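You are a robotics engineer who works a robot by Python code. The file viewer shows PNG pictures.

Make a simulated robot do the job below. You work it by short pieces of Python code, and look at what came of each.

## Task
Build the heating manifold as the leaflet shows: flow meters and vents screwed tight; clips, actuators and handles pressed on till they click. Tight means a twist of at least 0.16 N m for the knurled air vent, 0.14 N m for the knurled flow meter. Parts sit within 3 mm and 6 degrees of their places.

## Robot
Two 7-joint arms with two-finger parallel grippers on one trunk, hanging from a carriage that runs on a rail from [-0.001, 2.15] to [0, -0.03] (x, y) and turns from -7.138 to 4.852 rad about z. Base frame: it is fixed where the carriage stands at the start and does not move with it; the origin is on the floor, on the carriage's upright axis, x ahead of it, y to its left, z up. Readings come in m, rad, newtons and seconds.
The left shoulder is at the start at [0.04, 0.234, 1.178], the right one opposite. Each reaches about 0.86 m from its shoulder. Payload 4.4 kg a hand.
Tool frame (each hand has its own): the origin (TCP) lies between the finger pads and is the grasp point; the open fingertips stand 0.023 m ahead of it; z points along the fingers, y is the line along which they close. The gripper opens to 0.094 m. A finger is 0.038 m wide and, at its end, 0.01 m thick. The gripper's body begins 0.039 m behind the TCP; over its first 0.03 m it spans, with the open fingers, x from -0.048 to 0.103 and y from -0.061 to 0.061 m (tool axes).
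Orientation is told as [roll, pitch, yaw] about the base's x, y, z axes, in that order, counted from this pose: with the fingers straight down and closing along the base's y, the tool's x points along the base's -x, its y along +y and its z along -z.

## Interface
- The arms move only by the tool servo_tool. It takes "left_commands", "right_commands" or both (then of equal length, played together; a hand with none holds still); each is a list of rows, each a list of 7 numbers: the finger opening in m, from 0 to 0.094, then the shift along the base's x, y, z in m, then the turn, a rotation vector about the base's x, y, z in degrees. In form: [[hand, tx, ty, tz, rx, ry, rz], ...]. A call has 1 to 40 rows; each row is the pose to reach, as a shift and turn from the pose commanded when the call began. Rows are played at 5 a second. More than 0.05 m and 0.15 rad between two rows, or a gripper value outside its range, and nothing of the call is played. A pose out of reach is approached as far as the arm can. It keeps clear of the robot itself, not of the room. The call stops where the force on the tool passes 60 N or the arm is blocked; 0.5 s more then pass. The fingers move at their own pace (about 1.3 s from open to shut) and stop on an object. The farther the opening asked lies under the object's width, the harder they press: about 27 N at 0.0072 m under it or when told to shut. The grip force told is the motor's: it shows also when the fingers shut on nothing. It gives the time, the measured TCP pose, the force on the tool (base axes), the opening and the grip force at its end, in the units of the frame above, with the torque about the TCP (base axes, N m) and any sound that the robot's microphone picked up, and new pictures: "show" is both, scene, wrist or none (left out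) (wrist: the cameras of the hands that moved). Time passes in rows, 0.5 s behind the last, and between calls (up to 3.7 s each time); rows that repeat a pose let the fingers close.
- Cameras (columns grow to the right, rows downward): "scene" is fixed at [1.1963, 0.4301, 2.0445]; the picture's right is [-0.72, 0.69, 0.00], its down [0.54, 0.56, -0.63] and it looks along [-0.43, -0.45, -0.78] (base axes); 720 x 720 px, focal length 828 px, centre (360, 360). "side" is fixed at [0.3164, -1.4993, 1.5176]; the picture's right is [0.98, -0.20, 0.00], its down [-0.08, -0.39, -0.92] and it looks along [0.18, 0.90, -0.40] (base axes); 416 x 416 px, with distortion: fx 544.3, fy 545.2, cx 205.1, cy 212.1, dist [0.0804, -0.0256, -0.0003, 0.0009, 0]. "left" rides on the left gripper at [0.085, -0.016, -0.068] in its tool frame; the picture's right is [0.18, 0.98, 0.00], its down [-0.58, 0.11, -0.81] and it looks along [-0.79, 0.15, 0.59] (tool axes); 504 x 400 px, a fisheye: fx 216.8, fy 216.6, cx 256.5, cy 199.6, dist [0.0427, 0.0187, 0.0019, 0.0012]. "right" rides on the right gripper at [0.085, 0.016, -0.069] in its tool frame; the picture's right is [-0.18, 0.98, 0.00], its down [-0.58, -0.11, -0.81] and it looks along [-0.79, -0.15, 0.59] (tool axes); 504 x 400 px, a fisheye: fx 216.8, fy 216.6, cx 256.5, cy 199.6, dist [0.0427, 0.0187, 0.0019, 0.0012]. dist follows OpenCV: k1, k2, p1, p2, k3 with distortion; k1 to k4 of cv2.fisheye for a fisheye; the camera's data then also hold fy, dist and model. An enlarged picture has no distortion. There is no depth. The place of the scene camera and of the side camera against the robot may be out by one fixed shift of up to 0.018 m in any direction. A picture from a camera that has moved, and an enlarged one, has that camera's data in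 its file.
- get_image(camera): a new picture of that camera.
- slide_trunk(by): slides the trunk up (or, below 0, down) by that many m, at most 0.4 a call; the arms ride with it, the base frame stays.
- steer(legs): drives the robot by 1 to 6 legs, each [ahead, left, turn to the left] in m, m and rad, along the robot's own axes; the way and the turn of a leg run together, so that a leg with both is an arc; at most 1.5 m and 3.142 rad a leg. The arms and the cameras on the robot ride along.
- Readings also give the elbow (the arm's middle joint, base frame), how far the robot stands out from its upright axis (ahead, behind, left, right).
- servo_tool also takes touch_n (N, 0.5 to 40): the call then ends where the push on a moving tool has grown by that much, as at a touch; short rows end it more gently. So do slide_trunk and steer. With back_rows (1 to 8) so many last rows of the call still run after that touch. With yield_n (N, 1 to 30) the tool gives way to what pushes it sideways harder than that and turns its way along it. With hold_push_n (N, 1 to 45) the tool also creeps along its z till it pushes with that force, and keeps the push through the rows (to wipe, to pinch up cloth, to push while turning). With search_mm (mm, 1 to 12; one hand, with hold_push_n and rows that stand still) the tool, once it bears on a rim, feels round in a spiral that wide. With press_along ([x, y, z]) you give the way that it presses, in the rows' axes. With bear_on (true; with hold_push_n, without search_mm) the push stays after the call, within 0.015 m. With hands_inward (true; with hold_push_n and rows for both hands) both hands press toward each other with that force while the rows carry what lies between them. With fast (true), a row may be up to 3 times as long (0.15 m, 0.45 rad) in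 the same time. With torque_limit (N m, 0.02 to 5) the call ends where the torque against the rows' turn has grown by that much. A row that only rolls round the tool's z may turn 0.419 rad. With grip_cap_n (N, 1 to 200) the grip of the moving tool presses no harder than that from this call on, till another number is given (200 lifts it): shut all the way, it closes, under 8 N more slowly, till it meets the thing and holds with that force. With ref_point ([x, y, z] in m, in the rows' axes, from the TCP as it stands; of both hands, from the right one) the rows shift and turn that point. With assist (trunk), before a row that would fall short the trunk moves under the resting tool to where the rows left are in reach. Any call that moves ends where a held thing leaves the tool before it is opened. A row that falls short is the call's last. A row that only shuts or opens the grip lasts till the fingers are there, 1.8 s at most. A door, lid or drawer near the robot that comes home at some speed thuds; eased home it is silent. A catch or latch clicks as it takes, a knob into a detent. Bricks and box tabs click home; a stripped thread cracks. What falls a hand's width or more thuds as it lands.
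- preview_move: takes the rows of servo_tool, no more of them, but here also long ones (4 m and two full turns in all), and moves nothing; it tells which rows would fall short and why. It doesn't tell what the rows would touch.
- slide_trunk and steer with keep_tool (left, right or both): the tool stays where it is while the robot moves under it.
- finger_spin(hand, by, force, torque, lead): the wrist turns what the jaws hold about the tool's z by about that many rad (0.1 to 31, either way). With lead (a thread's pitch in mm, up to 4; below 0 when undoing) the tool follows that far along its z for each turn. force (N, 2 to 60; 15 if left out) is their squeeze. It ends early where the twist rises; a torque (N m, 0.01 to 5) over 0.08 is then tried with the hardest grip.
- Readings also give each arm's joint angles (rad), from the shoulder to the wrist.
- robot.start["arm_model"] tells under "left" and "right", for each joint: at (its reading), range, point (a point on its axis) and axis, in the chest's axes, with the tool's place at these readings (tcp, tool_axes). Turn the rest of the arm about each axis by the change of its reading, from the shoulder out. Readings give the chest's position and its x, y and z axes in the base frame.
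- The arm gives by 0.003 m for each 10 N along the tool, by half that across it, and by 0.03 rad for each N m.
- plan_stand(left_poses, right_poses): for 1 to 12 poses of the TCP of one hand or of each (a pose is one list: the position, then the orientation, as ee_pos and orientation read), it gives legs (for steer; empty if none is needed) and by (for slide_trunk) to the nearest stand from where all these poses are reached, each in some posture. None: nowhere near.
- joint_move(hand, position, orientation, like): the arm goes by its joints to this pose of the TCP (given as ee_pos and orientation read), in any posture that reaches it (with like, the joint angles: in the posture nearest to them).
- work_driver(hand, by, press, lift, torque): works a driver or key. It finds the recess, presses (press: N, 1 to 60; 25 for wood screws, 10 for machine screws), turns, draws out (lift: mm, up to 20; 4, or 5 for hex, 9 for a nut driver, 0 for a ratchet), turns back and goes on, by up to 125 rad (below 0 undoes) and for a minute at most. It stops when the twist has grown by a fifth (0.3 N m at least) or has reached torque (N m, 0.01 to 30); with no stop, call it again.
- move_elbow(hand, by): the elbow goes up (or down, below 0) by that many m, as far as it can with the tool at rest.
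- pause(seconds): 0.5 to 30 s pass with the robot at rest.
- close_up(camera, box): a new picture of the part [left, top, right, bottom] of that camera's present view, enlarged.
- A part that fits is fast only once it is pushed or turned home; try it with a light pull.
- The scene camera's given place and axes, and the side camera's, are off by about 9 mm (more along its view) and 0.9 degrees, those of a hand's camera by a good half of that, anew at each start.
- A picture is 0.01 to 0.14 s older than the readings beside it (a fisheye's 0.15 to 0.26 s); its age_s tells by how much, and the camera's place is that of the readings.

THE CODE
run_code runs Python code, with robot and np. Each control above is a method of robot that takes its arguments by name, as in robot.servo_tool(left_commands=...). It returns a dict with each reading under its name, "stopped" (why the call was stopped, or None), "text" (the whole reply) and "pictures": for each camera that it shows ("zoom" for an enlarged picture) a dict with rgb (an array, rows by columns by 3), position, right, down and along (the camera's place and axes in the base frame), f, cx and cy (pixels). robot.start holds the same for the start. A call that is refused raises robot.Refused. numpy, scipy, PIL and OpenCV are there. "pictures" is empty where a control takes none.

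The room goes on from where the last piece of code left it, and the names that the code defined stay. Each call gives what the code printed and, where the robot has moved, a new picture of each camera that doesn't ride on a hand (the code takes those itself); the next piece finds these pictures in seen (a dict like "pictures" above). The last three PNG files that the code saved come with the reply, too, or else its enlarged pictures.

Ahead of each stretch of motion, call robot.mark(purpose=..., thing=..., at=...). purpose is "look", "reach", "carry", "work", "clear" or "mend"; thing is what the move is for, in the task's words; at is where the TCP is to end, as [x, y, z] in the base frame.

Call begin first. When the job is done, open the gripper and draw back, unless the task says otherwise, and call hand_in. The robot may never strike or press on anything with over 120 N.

Request:
begin()

```text
The code runs in /workdir/runs/start0.
time: 0.0
left_ee_pos: [0.6412, 0.0346, 1.1379]
left_orientation: [0.001, -0.001, 0.0]
left_force: [-0.3, -0.7, 0.2]
left_wrist_torque: [-0.02, -0.02, -0.02]
left_opening: 0.0939
left_grip_force: 0.0
left_joint angles: [1.51, 0.072, -0.99, 1.002, 1.182, -2.011, 0.824]
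left_elbow: [0.417, 0.2335, 1.1744]
right_ee_pos: [0.3499, -0.3281, 1.1896]
right_orientation: [0.001, -0.002, -0.002]
right_force: [0.1, -0.1, 0.2]
right_wrist_torque: [0.0, -0.04, 0.02]
right_opening: 0.0938
right_grip_force: 0.0
right_joint angles: [-0.155, 2.171, 0.429, 2.227, -0.962, 1.386, -2.361]
right_elbow: [0.1044, -0.5348, 1.3923]
trunk travel left (down, up): [-0.475, 0.295]
robot x, y, heading: [-0.0033, 0.0006, -0.002]
stands out: [0.696, 0.094, 0.319, 0.62]
chest position: [-0.0008, 0.0005, 1.1781]
chest axes: [[1.0, 0.0, 0.0], [0.0, 1.0, 0.0], [0.0, 0.0, 1.0]]
at 0 s; pictures: scene, side
```

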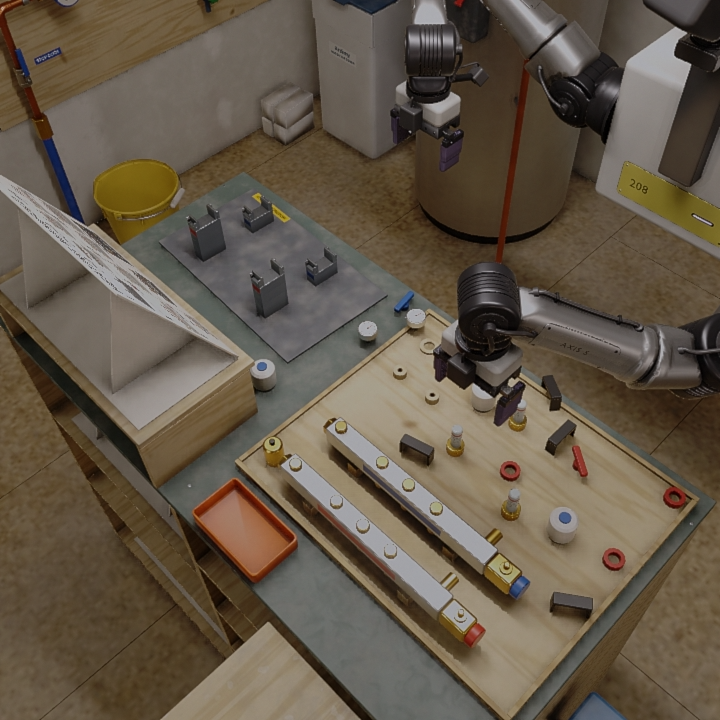

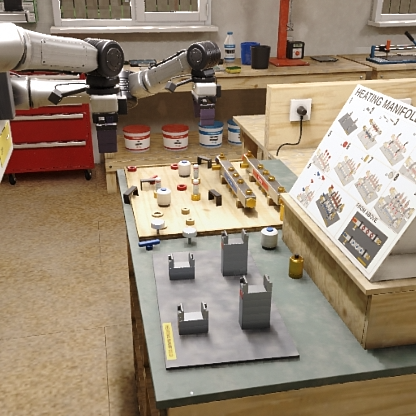

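```python
from PIL import Image
import cv2, json
print(robot.start.keys())
for k,v in robot.start.items():
    if k!='pictures' and k!='text': print(k,v)
for k,v in robot.start['pictures'].items():
    print(k,{a:b for a,b in v.items() if a!='rgb'})
r=robot.close_up(camera='side',box=[285,80,416,285])
print(r['text'])
z=r['pictures']['zoom']; print(z['rgb'].shape)
Image.fromarray(z['rgb']).save('a.png')
r=robot.get_image(camera='left'); Image.fromarray(r['pictures']['left']['rgb']).save('l.png')
print({a:b for a,b in r['pictures']['left'].items() if a!='rgb'})
r=robot.get_image(camera='right'); Image.fromarray(r['pictures']['right']['rgb']).save('r.png')
```

```text
dict_keys(['stopped', 'text', 'time', 'left_ee_pos', 'left_orientation', 'left_force', 'left_wrist_torque', 'left_opening', 'left_grip_force', 'left_joint angles', 'left_elbow', 'right_ee_pos', 'right_orientation', 'right_force', 'right_wrist_torque', 'right_opening', 'right_grip_force', 'right_joint angles', 'right_elbow', 'trunk travel left (down, up)', 'robot x, y, heading', 'stands out', 'chest position', 'chest axes', 'pictures', 'arm_model'])
stopped None
time 0.0
left_ee_pos [0.6412, 0.0346, 1.1379]
left_orientation [0.001, -0.001, 0.0]
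left_force [-0.3, -0.7, 0.2]
left_wrist_torque [-0.02, -0.02, -0.02]
left_opening 0.0939
left_grip_force 0.0
left_joint angles [1.51, 0.072, -0.99, 1.002, 1.182, -2.011, 0.824]
left_elbow [0.417, 0.2335, 1.1744]
right_ee_pos [0.3499, -0.3281, 1.1896]
right_orientation [0.001, -0.002, -0.002]
right_force [0.1, -0.1, 0.2]
right_wrist_torque [0.0, -0.04, 0.02]
right_opening 0.0938
right_grip_force 0.0
right_joint angles [-0.155, 2.171, 0.429, 2.227, -0.962, 1.386, -2.361]
right_elbow [0.1044, -0.5348, 1.3923]
trunk travel left (down, up) [-0.475, 0.295]
robot x, y, heading [-0.0033, 0.0006, -0.002]
stands out [0.696, 0.094, 0.319, 0.62]
chest position [-0.0008, 0.0005, 1.1781]
chest axes [[1.0, 0.0, 0.0], [0.0, 1.0, 0.0], [0.0, 0.0, 1.0]]
arm_model {'left': {'at': [1.51006, 0.07156, -0.99047, 1.00147, 1.18072, -2.0101, 0.8238], 'range': [[-1.15192, 2.96706], [-0.40143, 2.56563], [-2.56563, 2.56563], [0.03491, 2.51327], [-2.86234, 2.86234], [-2.00713, 2.00713], [-3.00197, 3.00197]], 'point': [[0.04, 0.1614, 0.0], [0.04, 0.2343, 0.0], [0.1519, 0.2424, -0.0068], [0.4158, 0.235, -0.0057], [0.5045, 0.1818, 0.0279], [0.6406, 0.0348, 0.122], [0.6406, 0.0348, 0.067]], 'axis': [[0.0, -1.0, 0.0], [0.0608, 0.0, 0.9982], [-0.9956, -0.0714, 0.0606], [-0.0117, -0.5469, -0.8371], [-0.615, 0.664, -0.4252], [-0.7337, -0.6795, 0.0], [0.0001, 0.0, 1.0]], 'slides': [False, False, False, False, False, False, False], 'tcp': [0.6406, 0.0348, -0.04], 'tool_axes': [[-1.0, -0.0001, 0.0001], [-0.0001, 1.0, 0.0], [-0.0001, 0.0, -1.0]]}, 'right': {'at': [-0.15533, 2.17049, 0.42935, 2.22756, -0.96237, 1.38614, -2.36161], 'range': [[-1.15192, 2.96706], [-0.40143, 2.56563], [-2.56563, 2.56563], [0.03491, 2.51327], [-2.86234, 2.86234], [-2.00713, 2.00713], [-3.00197, 3.00197]], 'point': [[0.04, -0.1614, 0.0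], [0.04, -0.2344, 0.0], [0.0498, -0.3271, 0.0627], [0.1024, -0.5361, 0.2151], [0.1957, -0.4802, 0.2136], [0.3507, -0.3275, 0.1732], [0.3508, -0.3275, 0.1182]], 'axis': [[0.0, -1.0, 0.0], [-0.988, 0.0, 0.1546], [0.0873, -0.8255, 0.5576], [-0.2953, 0.5132, 0.8059], [0.7002, 0.6901, -0.1829], [-0.7021, 0.712, -0.0015], [0.0016, -0.0005, -1.0]], 'slides': [False, False, False, False, False, False, False], 'tcp': [0.3509, -0.3276, 0.0112], 'tool_axes': [[-1.0, 0.0016, -0.0016], [0.0016, 1.0, -0.0005], [0.0016, -0.0005, -1.0]]}}
scene {'position': array([1.1963, 0.4301, 2.0445]), 'right': array([-0.7205,  0.6935,  0.    ]), 'down': array([ 0.541 ,  0.562 , -0.6257]), 'along': array([-0.4339, -0.4508, -0.7801]), 'f': 828.3, 'cx': 360.0, 'cy': 360.0, 'age_s': 0.132}
right {'position': array([ 0.2651, -0.3127,  1.2574]), 'right': array([1.849e-01, 9.827e-01, 5.000e-04]), 'down': array([ 0.58  , -0.1095,  0.8073]), 'along': array([ 0.7934, -0.149 , -0.5902]), 'f': 216.8, 'cx': 256.5, 'cy': 199.6, 'fy': 216.6, 'dist': array([0.0427, 0.0187, 0.0019, 0.0012]), 'model': 'fisheye', 'age_s': 0.255}
left {'position': array([0.5558, 0.0186, 1.2061]), 'right': array([-1.852e-01,  9.827e-01,  1.000e-04]), 'down': array([0.5811, 0.1094, 0.8064]), 'along': array([ 0.7924,  0.1494, -0.5914]), 'f': 216.8, 'cx': 256.5, 'cy': 199.6, 'fy': 216.6, 'dist': array([0.0427, 0.0187, 0.0019, 0.0012]), 'model': 'fisheye', 'age_s': 0.24}
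side {'position': array([ 0.3164, -1.4993,  1.5176]), 'right': array([ 0.9796, -0.2011,  0.    ]), 'down': array([-0.08  , -0.3895, -0.9176]), 'along': array([ 0.1845,  0.8988, -0.3976]), 'f': 544.3, 'cx': 205.1, 'cy': 212.1, 'fy': 545.2, 'dist': array([ 0.0804, -0.0256, -0.0003,  0.0009,  0.    ]), 'model': 'radial', 'age_s': 0.115}
2.04 times; it has an f, cx and cy of its own
(416, 416, 3)
{'position': array([0.5558, 0.0186, 1.2061]), 'right': array([-1.852e-01,  9.827e-01,  1.000e-04]), 'down': array([0.5811, 0.1094, 0.8064]), 'along': array([ 0.7924,  0.1494, -0.5914]), 'f': 216.8, 'cx': 256.5, 'cy': 199.6, 'fy': 216.6, 'dist': array([0.0427, 0.0187, 0.0019, 0.0012]), 'model': 'fisheye', 'age_s': 0.24}
at 0 s; pictures: a.png, l.png, r.png
```

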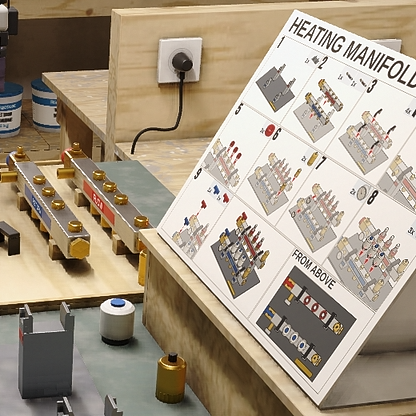

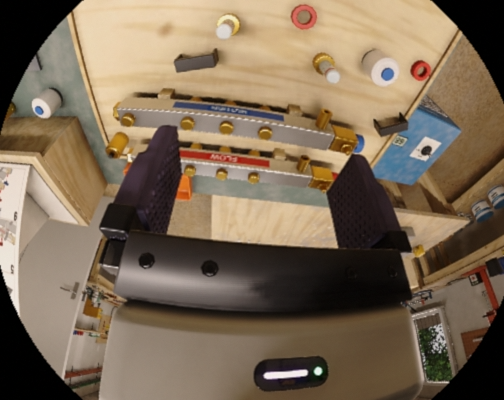

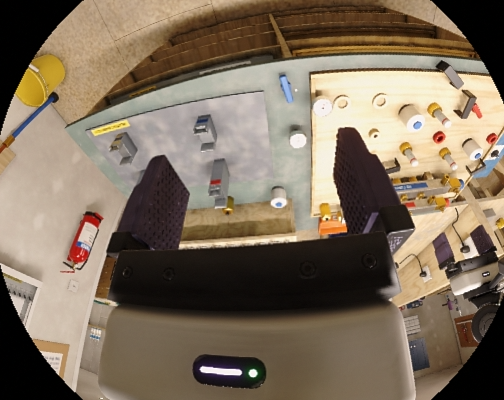

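```python
def cam(p): return {k:v for k,v in p.items() if k!='rgb'}
def ray(c,u,v):
    x=(u-c['cx'])/c['f']; y=(v-c['cy'])/c.get('fy',c['f'])
    m=c.get('model')
    if m=='fisheye':
        td=np.hypot(x,y); k=c['dist']; t=td
        for _ in range(20):
            t=t-(t*(1+k[0]*t**2+k[1]*t**4+k[2]*t**6+k[3]*t**8)-td)/(1+3*k[0]*t**2+5*k[1]*t**4+7*k[2]*t**6+9*k[3]*t**8)
        s=np.sin(t)/max(td,1e-9); d=np.array([x*s,y*s,np.cos(t)])
    elif m=='radial':
        K=np.array([[c['f'],0,c['cx']],[0,c['fy'],c['cy']],[0,0,1]])
        q=cv2.undistortPoints(np.array([[[u,v]]],float),K,np.array(c['dist']))[0,0]; d=np.array([q[0],q[1],1])
    else: d=np.array([x,y,1.])
    w=d[0]*c['right']+d[1]*c['down']+d[2]*c['along']
    return w/np.linalg.norm(w)
def proj(c,P):
    P=np.asarray(P,float); d=P-c['position']
    x=d@c['right']; y=d@c['down']; z=d@c['along']
    m=c.get('model')
    if m=='fisheye':
        r=np.hypot(x,y); t=np.arctan2(r,z); k=c['dist']
        td=t*(1+k[0]*t**2+k[1]*t**4+k[2]*t**6+k[3]*t**8); s=td/np.maximum(r,1e-12)
        a=x*s;b=y*s
    else:
        a=x/z;b=y/z
        if m=='radial':
            k=c['dist']; r2=a*a+b*b; f=1+k[0]*r2+k[1]*r2**2+k[4]*r2**3
            a,b=a*f+2*k[2]*a*b+k[3]*(r2+2*a*a), b*f+k[2]*(r2+2*b*b)+2*k[3]*a*b
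    return np.stack([c['cx']+c['f']*a,c['cy']+c.get('fy',c['f'])*b],-1)
def onz(c,u,v,z):
    d=ray(c,u,v); return c['position']+d*(z-c['position'][2])/d[2]
def tri(obs):
    A=np.zeros((3,3));b=np.zeros(3)
    for c,u,v in obs:
        d=ray(c,u,v); M=np.eye(3)-np.outer(d,d); A+=M;b+=M@c['position']
    P=np.linalg.solve(A,b)
    return P,[np.round(proj(c,P)-[u,v],1) for c,u,v in obs]
def zoom(camera,box):
    return robot.close_up(camera=camera,box=[int(b) for b in box])['pictures']['zoom']
def save(img,name,s=1):
    im=Image.fromarray(img)
    if s!=1: im=im.resize((int(im.width*s),int(im.height*s)),Image.LANCZOS)
    im.save(name)
S0=robot.start['pictures']['scene']; D0=robot.start['pictures']['side']
tiles=[]
for y in range(75,290,56):
    for x in (280,320,347):
        tiles.append(zoom('side',[x,y,x+69,y+69]))
print(cam(tiles[0]))
def mosaic(tiles,Pts):
    H,W=Pts.shape[:2]; acc=np.zeros((H,W,3));wt=np.zeros((H,W))
    for t in tiles:
        uv=proj(t,Pts.reshape(-1,3)).reshape(H,W,2).astype(np.float32)
        h,w=t['rgb'].shape[:2]
        im=cv2.remap(t['rgb'],uv[...,0],uv[...,1],cv2.INTER_CUBIC)
        m=np.clip(np.minimum(np.minimum(uv[...,0],w-1-uv[...,0]),np.minimum(uv[...,1],h-1-uv[...,1])),0,20)
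        acc+=im*m[...,None];wt+=m
    return (acc/np.maximum(wt,1e-6)[...,None]).astype(np.uint8)
uu,vv=np.meshgrid(np.linspace(-0.0,1,900),np.linspace(0,1,1400))
c=D0
a=(280+uu*136-c['cx'])/c['f']; b=(75+vv*212-c['cy'])/c['f']
Pts=c['position']+a[...,None]*c['right']+b[...,None]*c['down']+c['along']
M=mosaic(tiles,Pts); save(M,'a.png')
```

```text
{'position': array([ 0.3164, -1.4993,  1.5176]), 'right': array([ 0.9796, -0.2011,  0.    ]), 'down': array([-0.08  , -0.3895, -0.9176]), 'along': array([ 0.1845,  0.8988, -0.3976]), 'f': 3307.3, 'cx': -452.0, 'cy': 826.0, 'age_s': 0.115}
at 0 s; pictures: a.png
```

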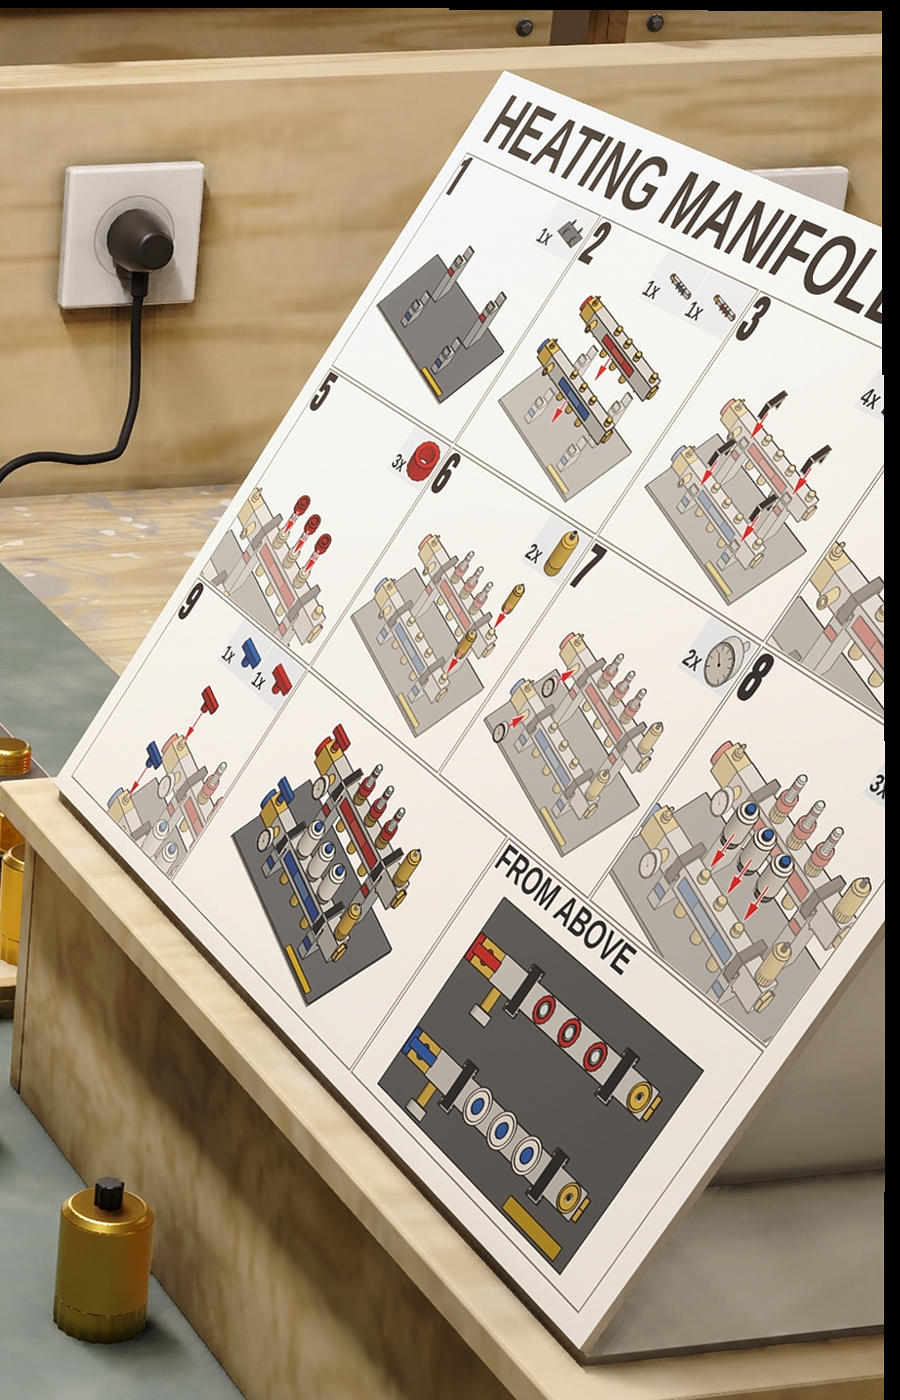

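```python
src=np.float32([[466,152],[72,781],[577,1312],[764,1050]])
dst=np.float32([[0,0],[0,3],[4,3],[4,2]])
Hm=cv2.getPerspectiveTransform(dst,src)
def leaf(x0,y0,x1,y1,ppu=450):
    xs,ys=np.meshgrid(np.linspace(x0,x1,int((x1-x0)*ppu)),np.linspace(y0,y1,int((y1-y0)*ppu)))
    q=np.stack([xs,ys,np.ones_like(xs)],-1)@Hm.T; u=q[...,0]/q[...,2]/899; v=q[...,1]/q[...,2]/1399
    c=D0
    a=(280+u*136-c['cx'])/c['f']; b=(75+v*212-c['cy'])/c['f']
    Pts=c['position']+a[...,None]*c['right']+b[...,None]*c['down']+c['along']
    return mosaic(tiles,Pts)
save(leaf(-0.05,-0.05,4.05,1.05,420),'a.png')
save(leaf(-0.05,0.95,4.05,2.05,420),'b.png')
save(leaf(-0.05,1.95,4.05,3.05,420),'c.png')
```

```text
at 0 s; pictures: a.png, b.png, c.png
```

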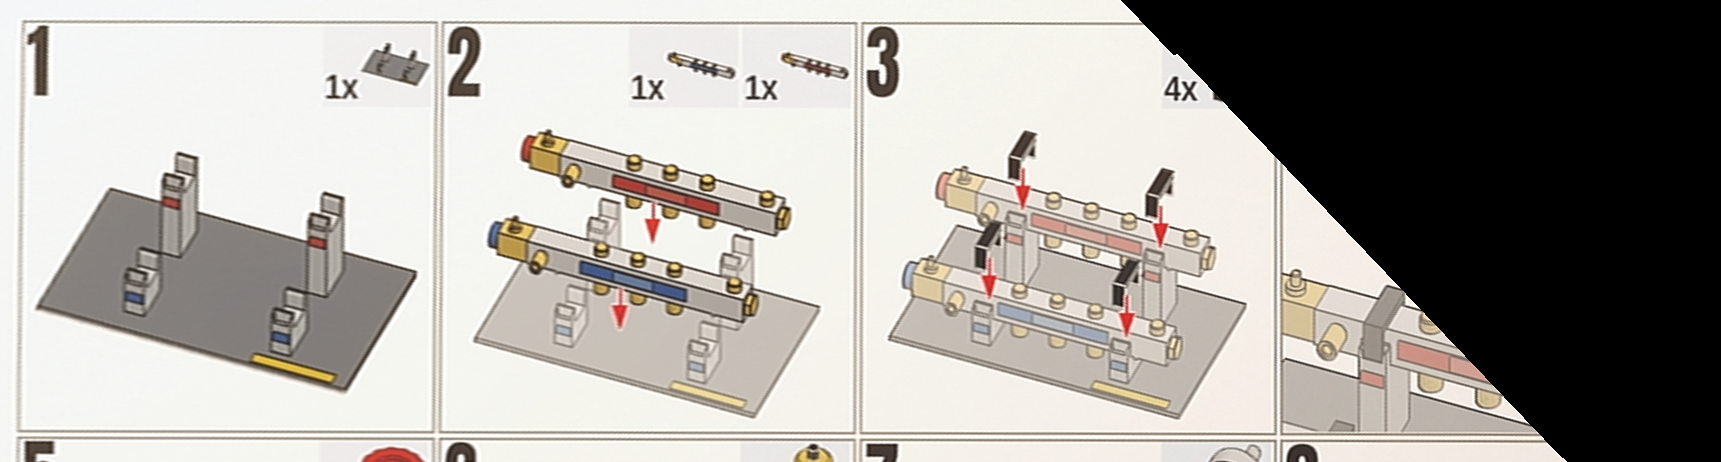

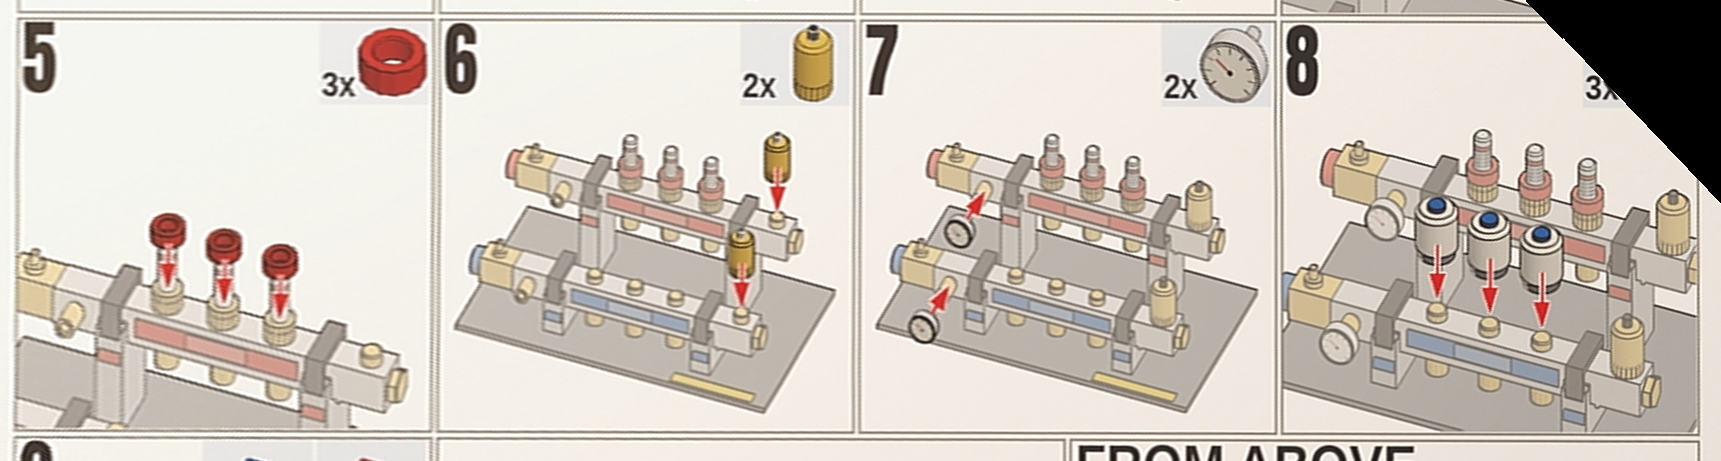

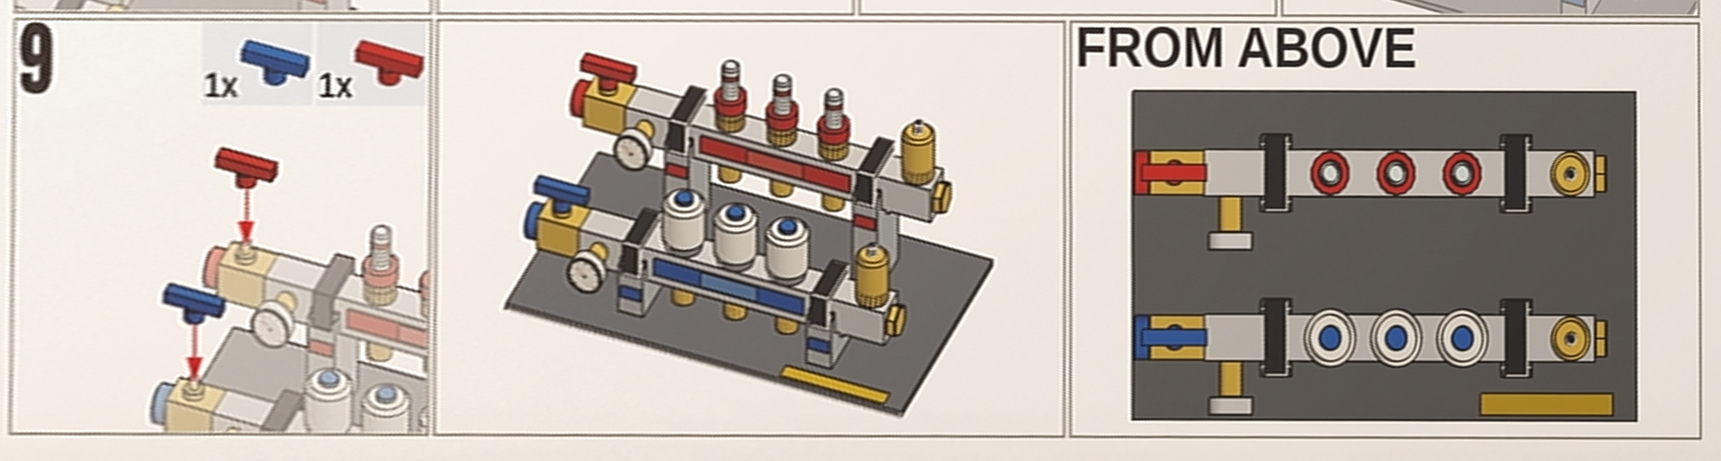

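```python
def grab(camera,x0,y0,x1,y1,size,step):
    T=[]
    W=720 if camera=='scene' else 416
    for y in range(y0,y1,step):
        for x in range(x0,x1,step):
            xx=min(x,W-size);yy=min(y,W-size)
            T.append(zoom(camera,[xx,yy,xx+size,yy+size]))
    return T
def view(T,c,box,s):
    # virtual pinhole of camera c, box in undistorted px, scale s
    x0,y0,x1,y1=box
    W=int((x1-x0)*s);H=int((y1-y0)*s)
    v=dict(position=c['position'],right=c['right'],down=c['down'],along=c['along'],f=c['f']*s,cx=(c['cx']-x0)*s,cy=(c['cy']-y0)*s)
    uu,vv=np.meshgrid(np.arange(W),np.arange(H))
    Pts=c['position']+((uu-v['cx'])/v['f'])[...,None]*c['right']+((vv-v['cy'])/v['f'])[...,None]*c['down']+c['along']
    cen=proj(v,c['position']+c['along'])
    TT=[]
    for t in T:
        h,w=t['rgb'].shape[:2]
        q=np.array([proj(v,t['position']+ray(t,a,b)) for a,b in ((0,0),(w,h))])
        if q[1,0]>0 and q[0,0]<W and q[1,1]>0 and q[0,1]<H: TT.append(t)
    v['rgb']=mosaic(TT,Pts); return v
ST=grab('scene',130,160,700,700,120,110)
DT=grab('side',105,140,320,400,69,62)
print(len(ST),len(DT),cam(ST[0]))
V1=view(ST,S0,[140,165,440,415],5); save(V1['rgb'],'a.png')
V2=view(ST,S0,[230,390,560,670],5); save(V2['rgb'],'b.png')
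V3=view(ST,S0,[380,290,710,630],4.5); save(V3['rgb'],'c.png')
```

```text
30 20 {'position': array([1.1963, 0.4301, 2.0445]), 'right': array([-0.7205,  0.6935,  0.    ]), 'down': array([ 0.541 ,  0.562 , -0.6257]), 'along': array([-0.4339, -0.4508, -0.7801]), 'f': 4969.8, 'cx': 1380.0, 'cy': 1200.0, 'age_s': 0.132}
at 0 s; pictures: a.png, b.png, c.png
```

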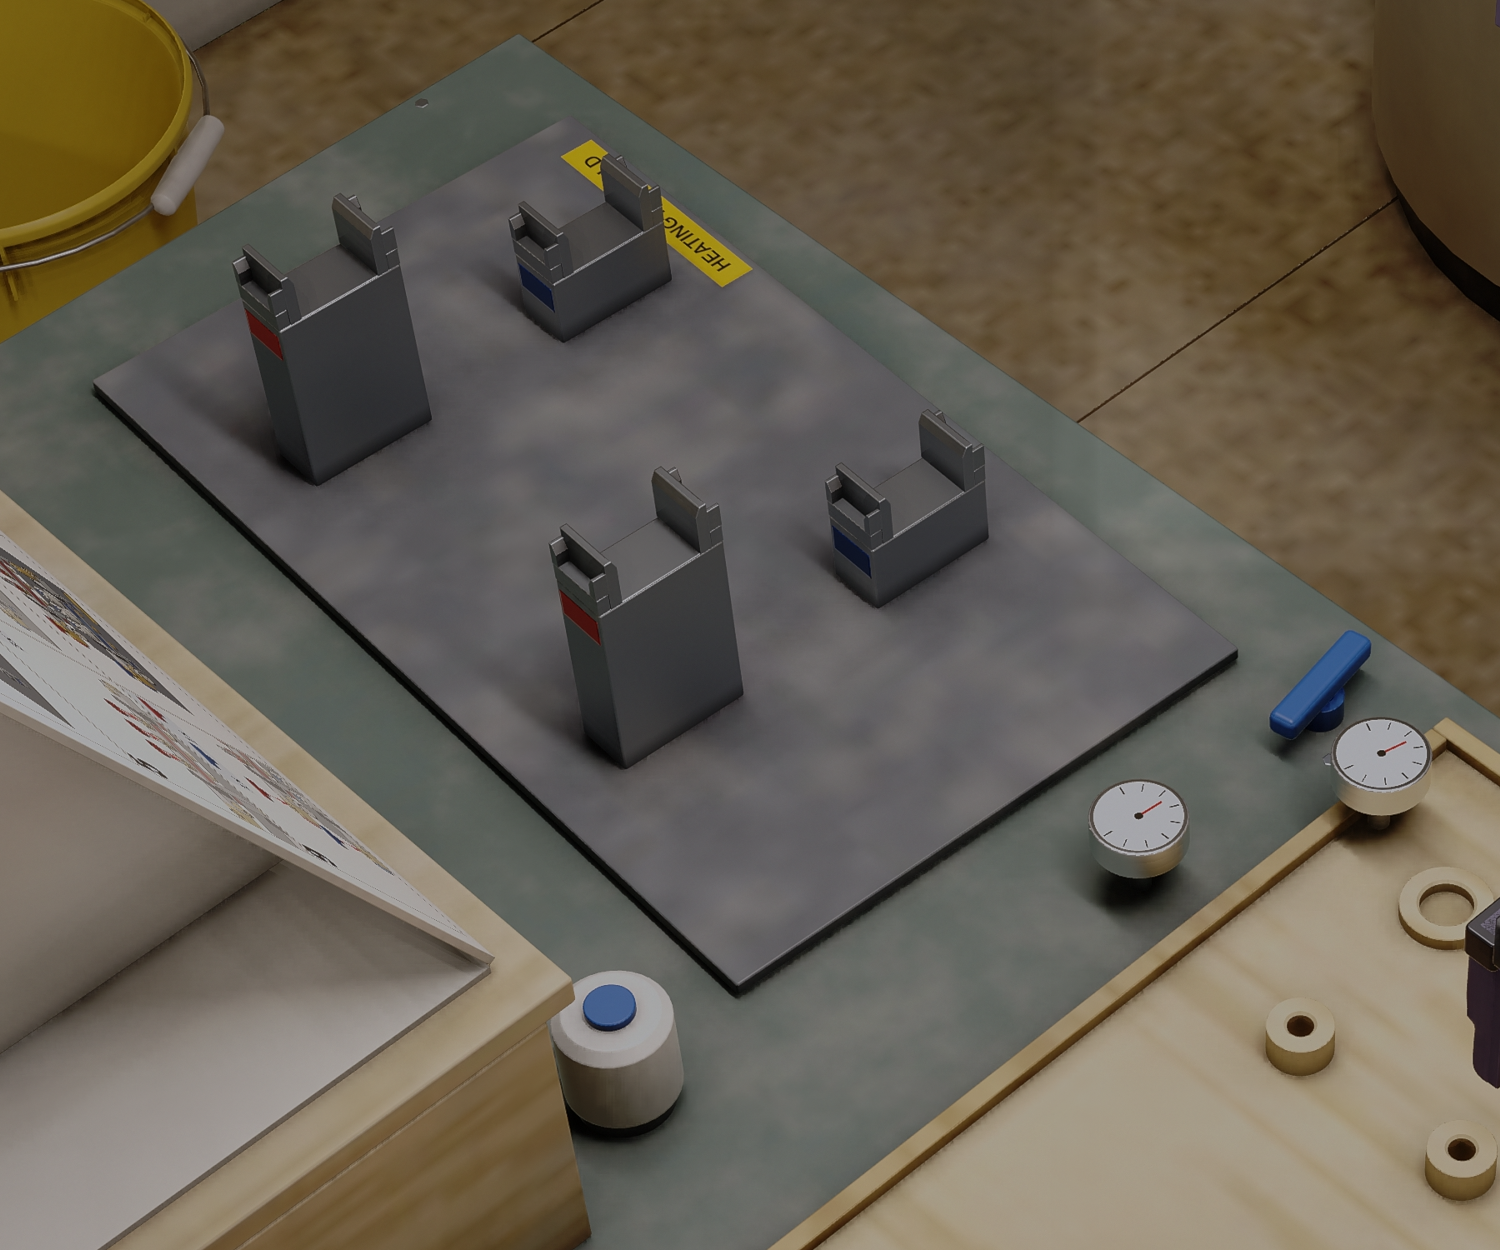

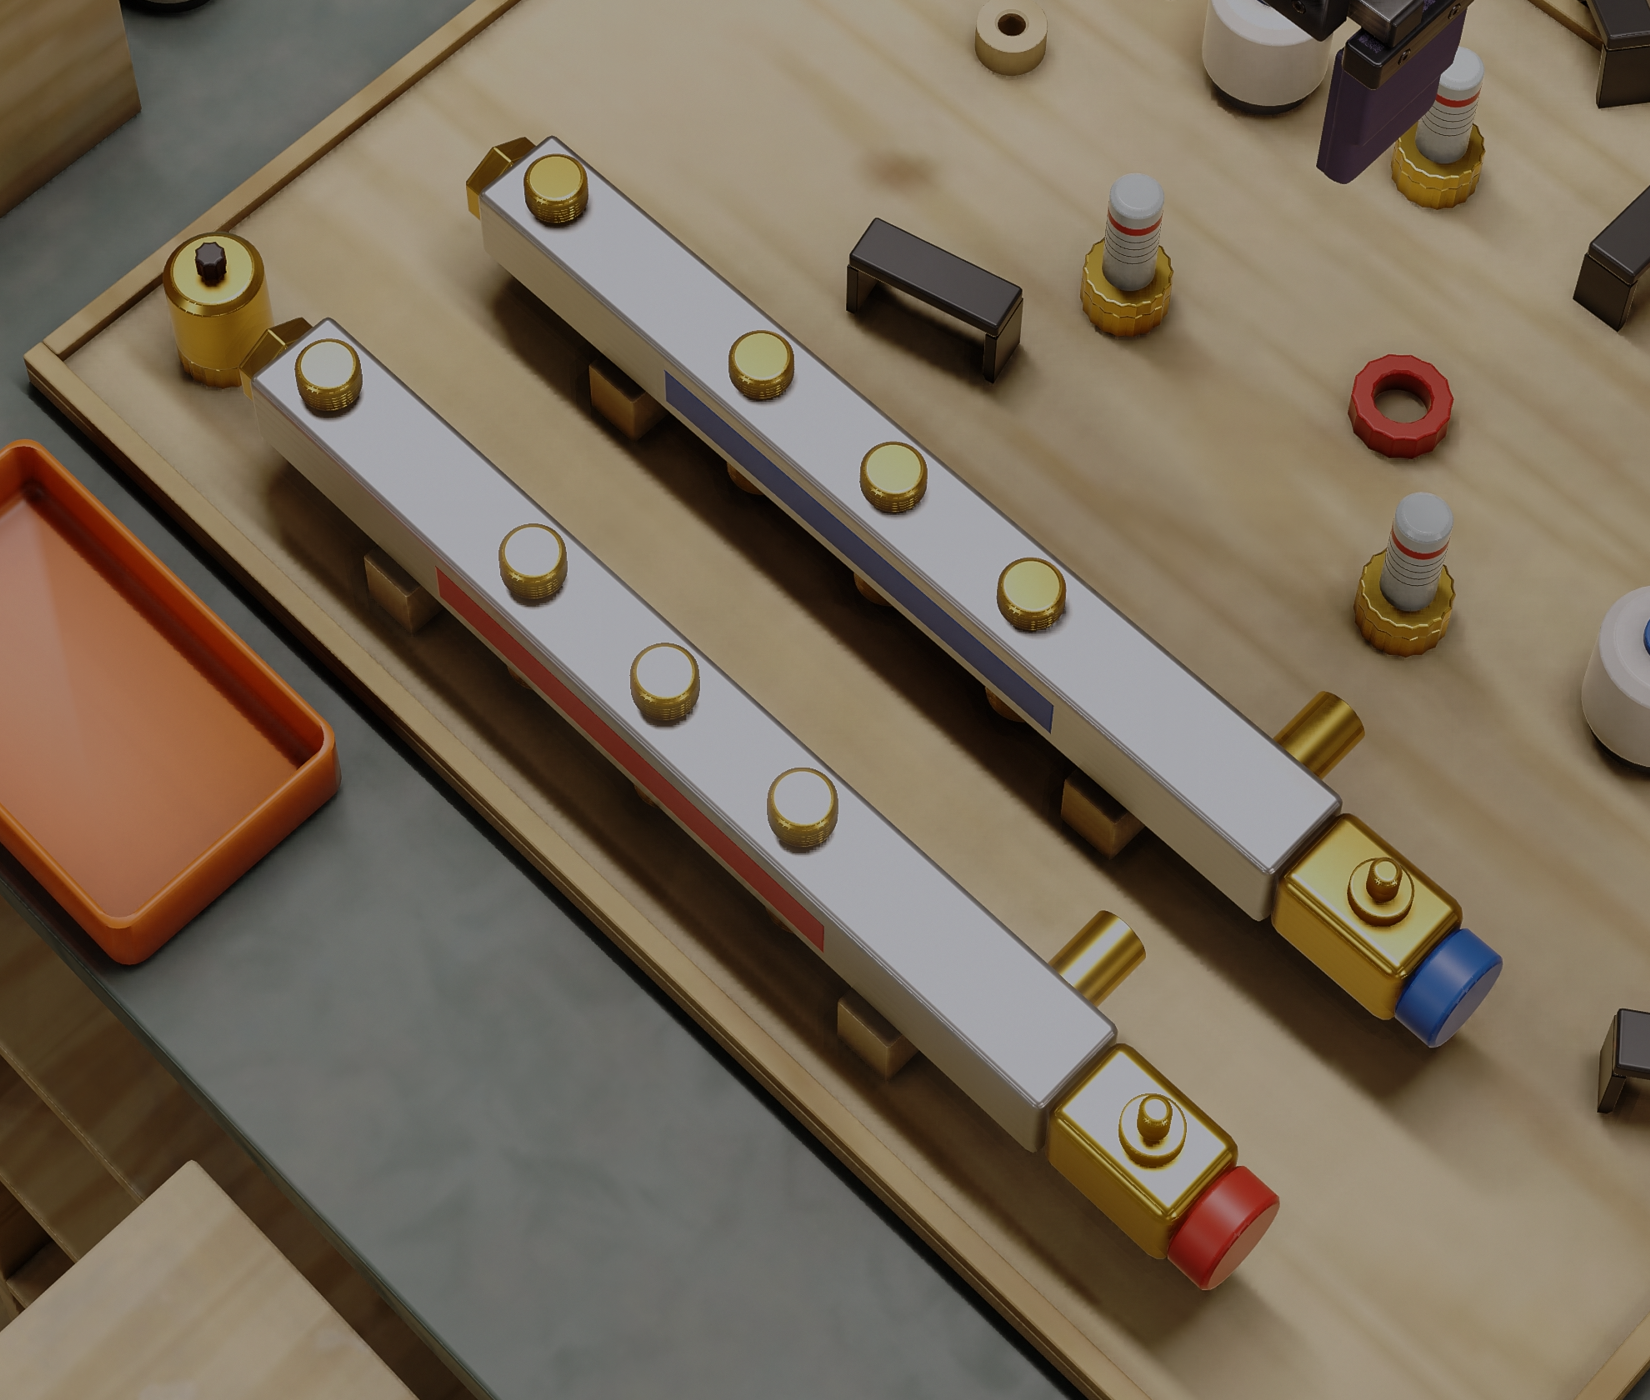

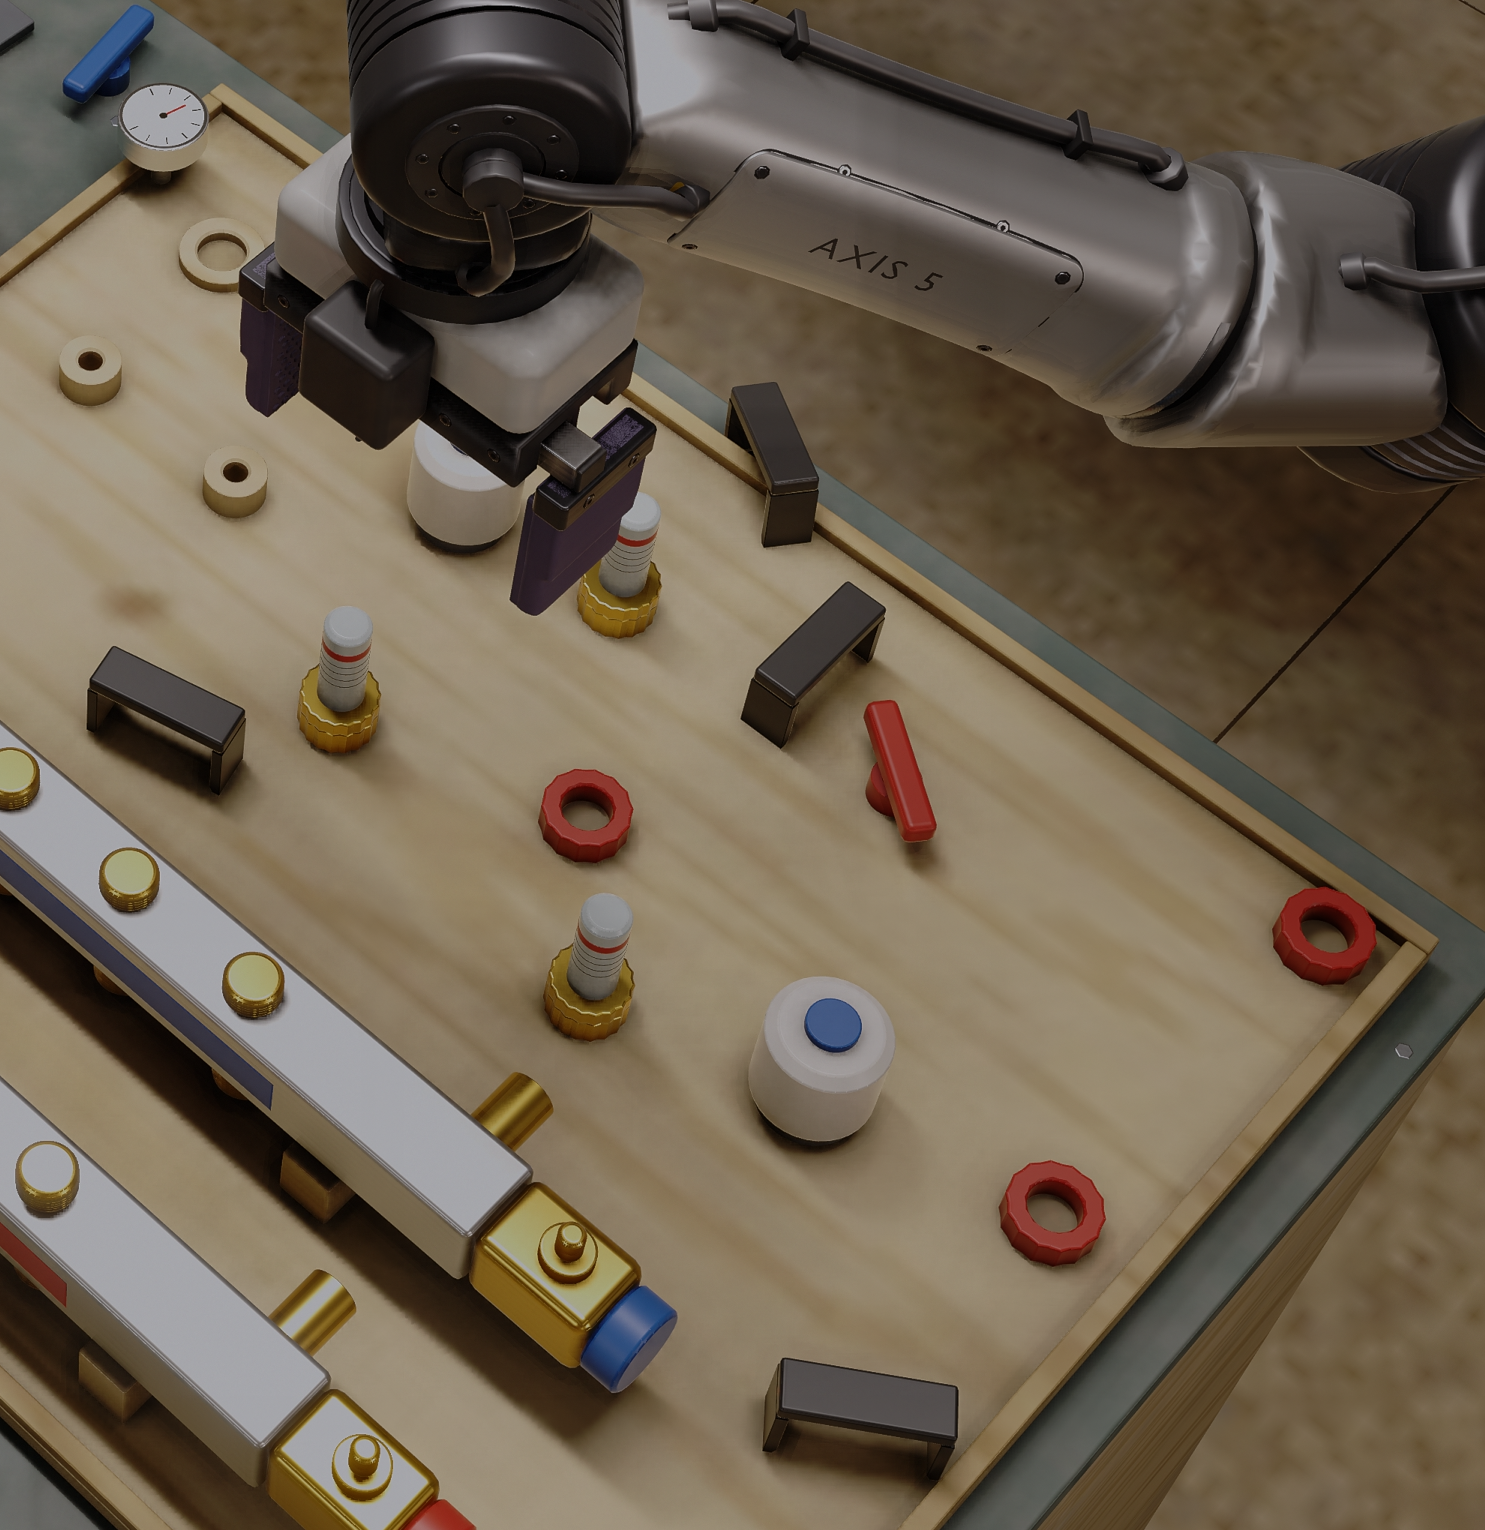

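```python
W1=view(DT,D0,[140,215,320,385],8); save(W1['rgb'],'a.png')
W2=view(DT,D0,[112,145,300,260],8); save(W2['rgb'],'b.png')
L0=robot.start['pictures']['left']; R0=robot.start['pictures']['right']
z=zoom('right',[180,60,330,210]); print(cam(z), z['rgb'].shape); save(z['rgb'],'c.png',2)
```

```text
{'position': array([ 0.2651, -0.3127,  1.2574]), 'right': array([1.849e-01, 9.827e-01, 5.000e-04]), 'down': array([ 0.58  , -0.1095,  0.8073]), 'along': array([ 0.7934, -0.149 , -0.5902]), 'f': 616.9, 'cx': 257.3, 'cy': 471.6, 'age_s': 0.255} (504, 504, 3)
at 0 s; pictures: a.png, b.png, c.png
```

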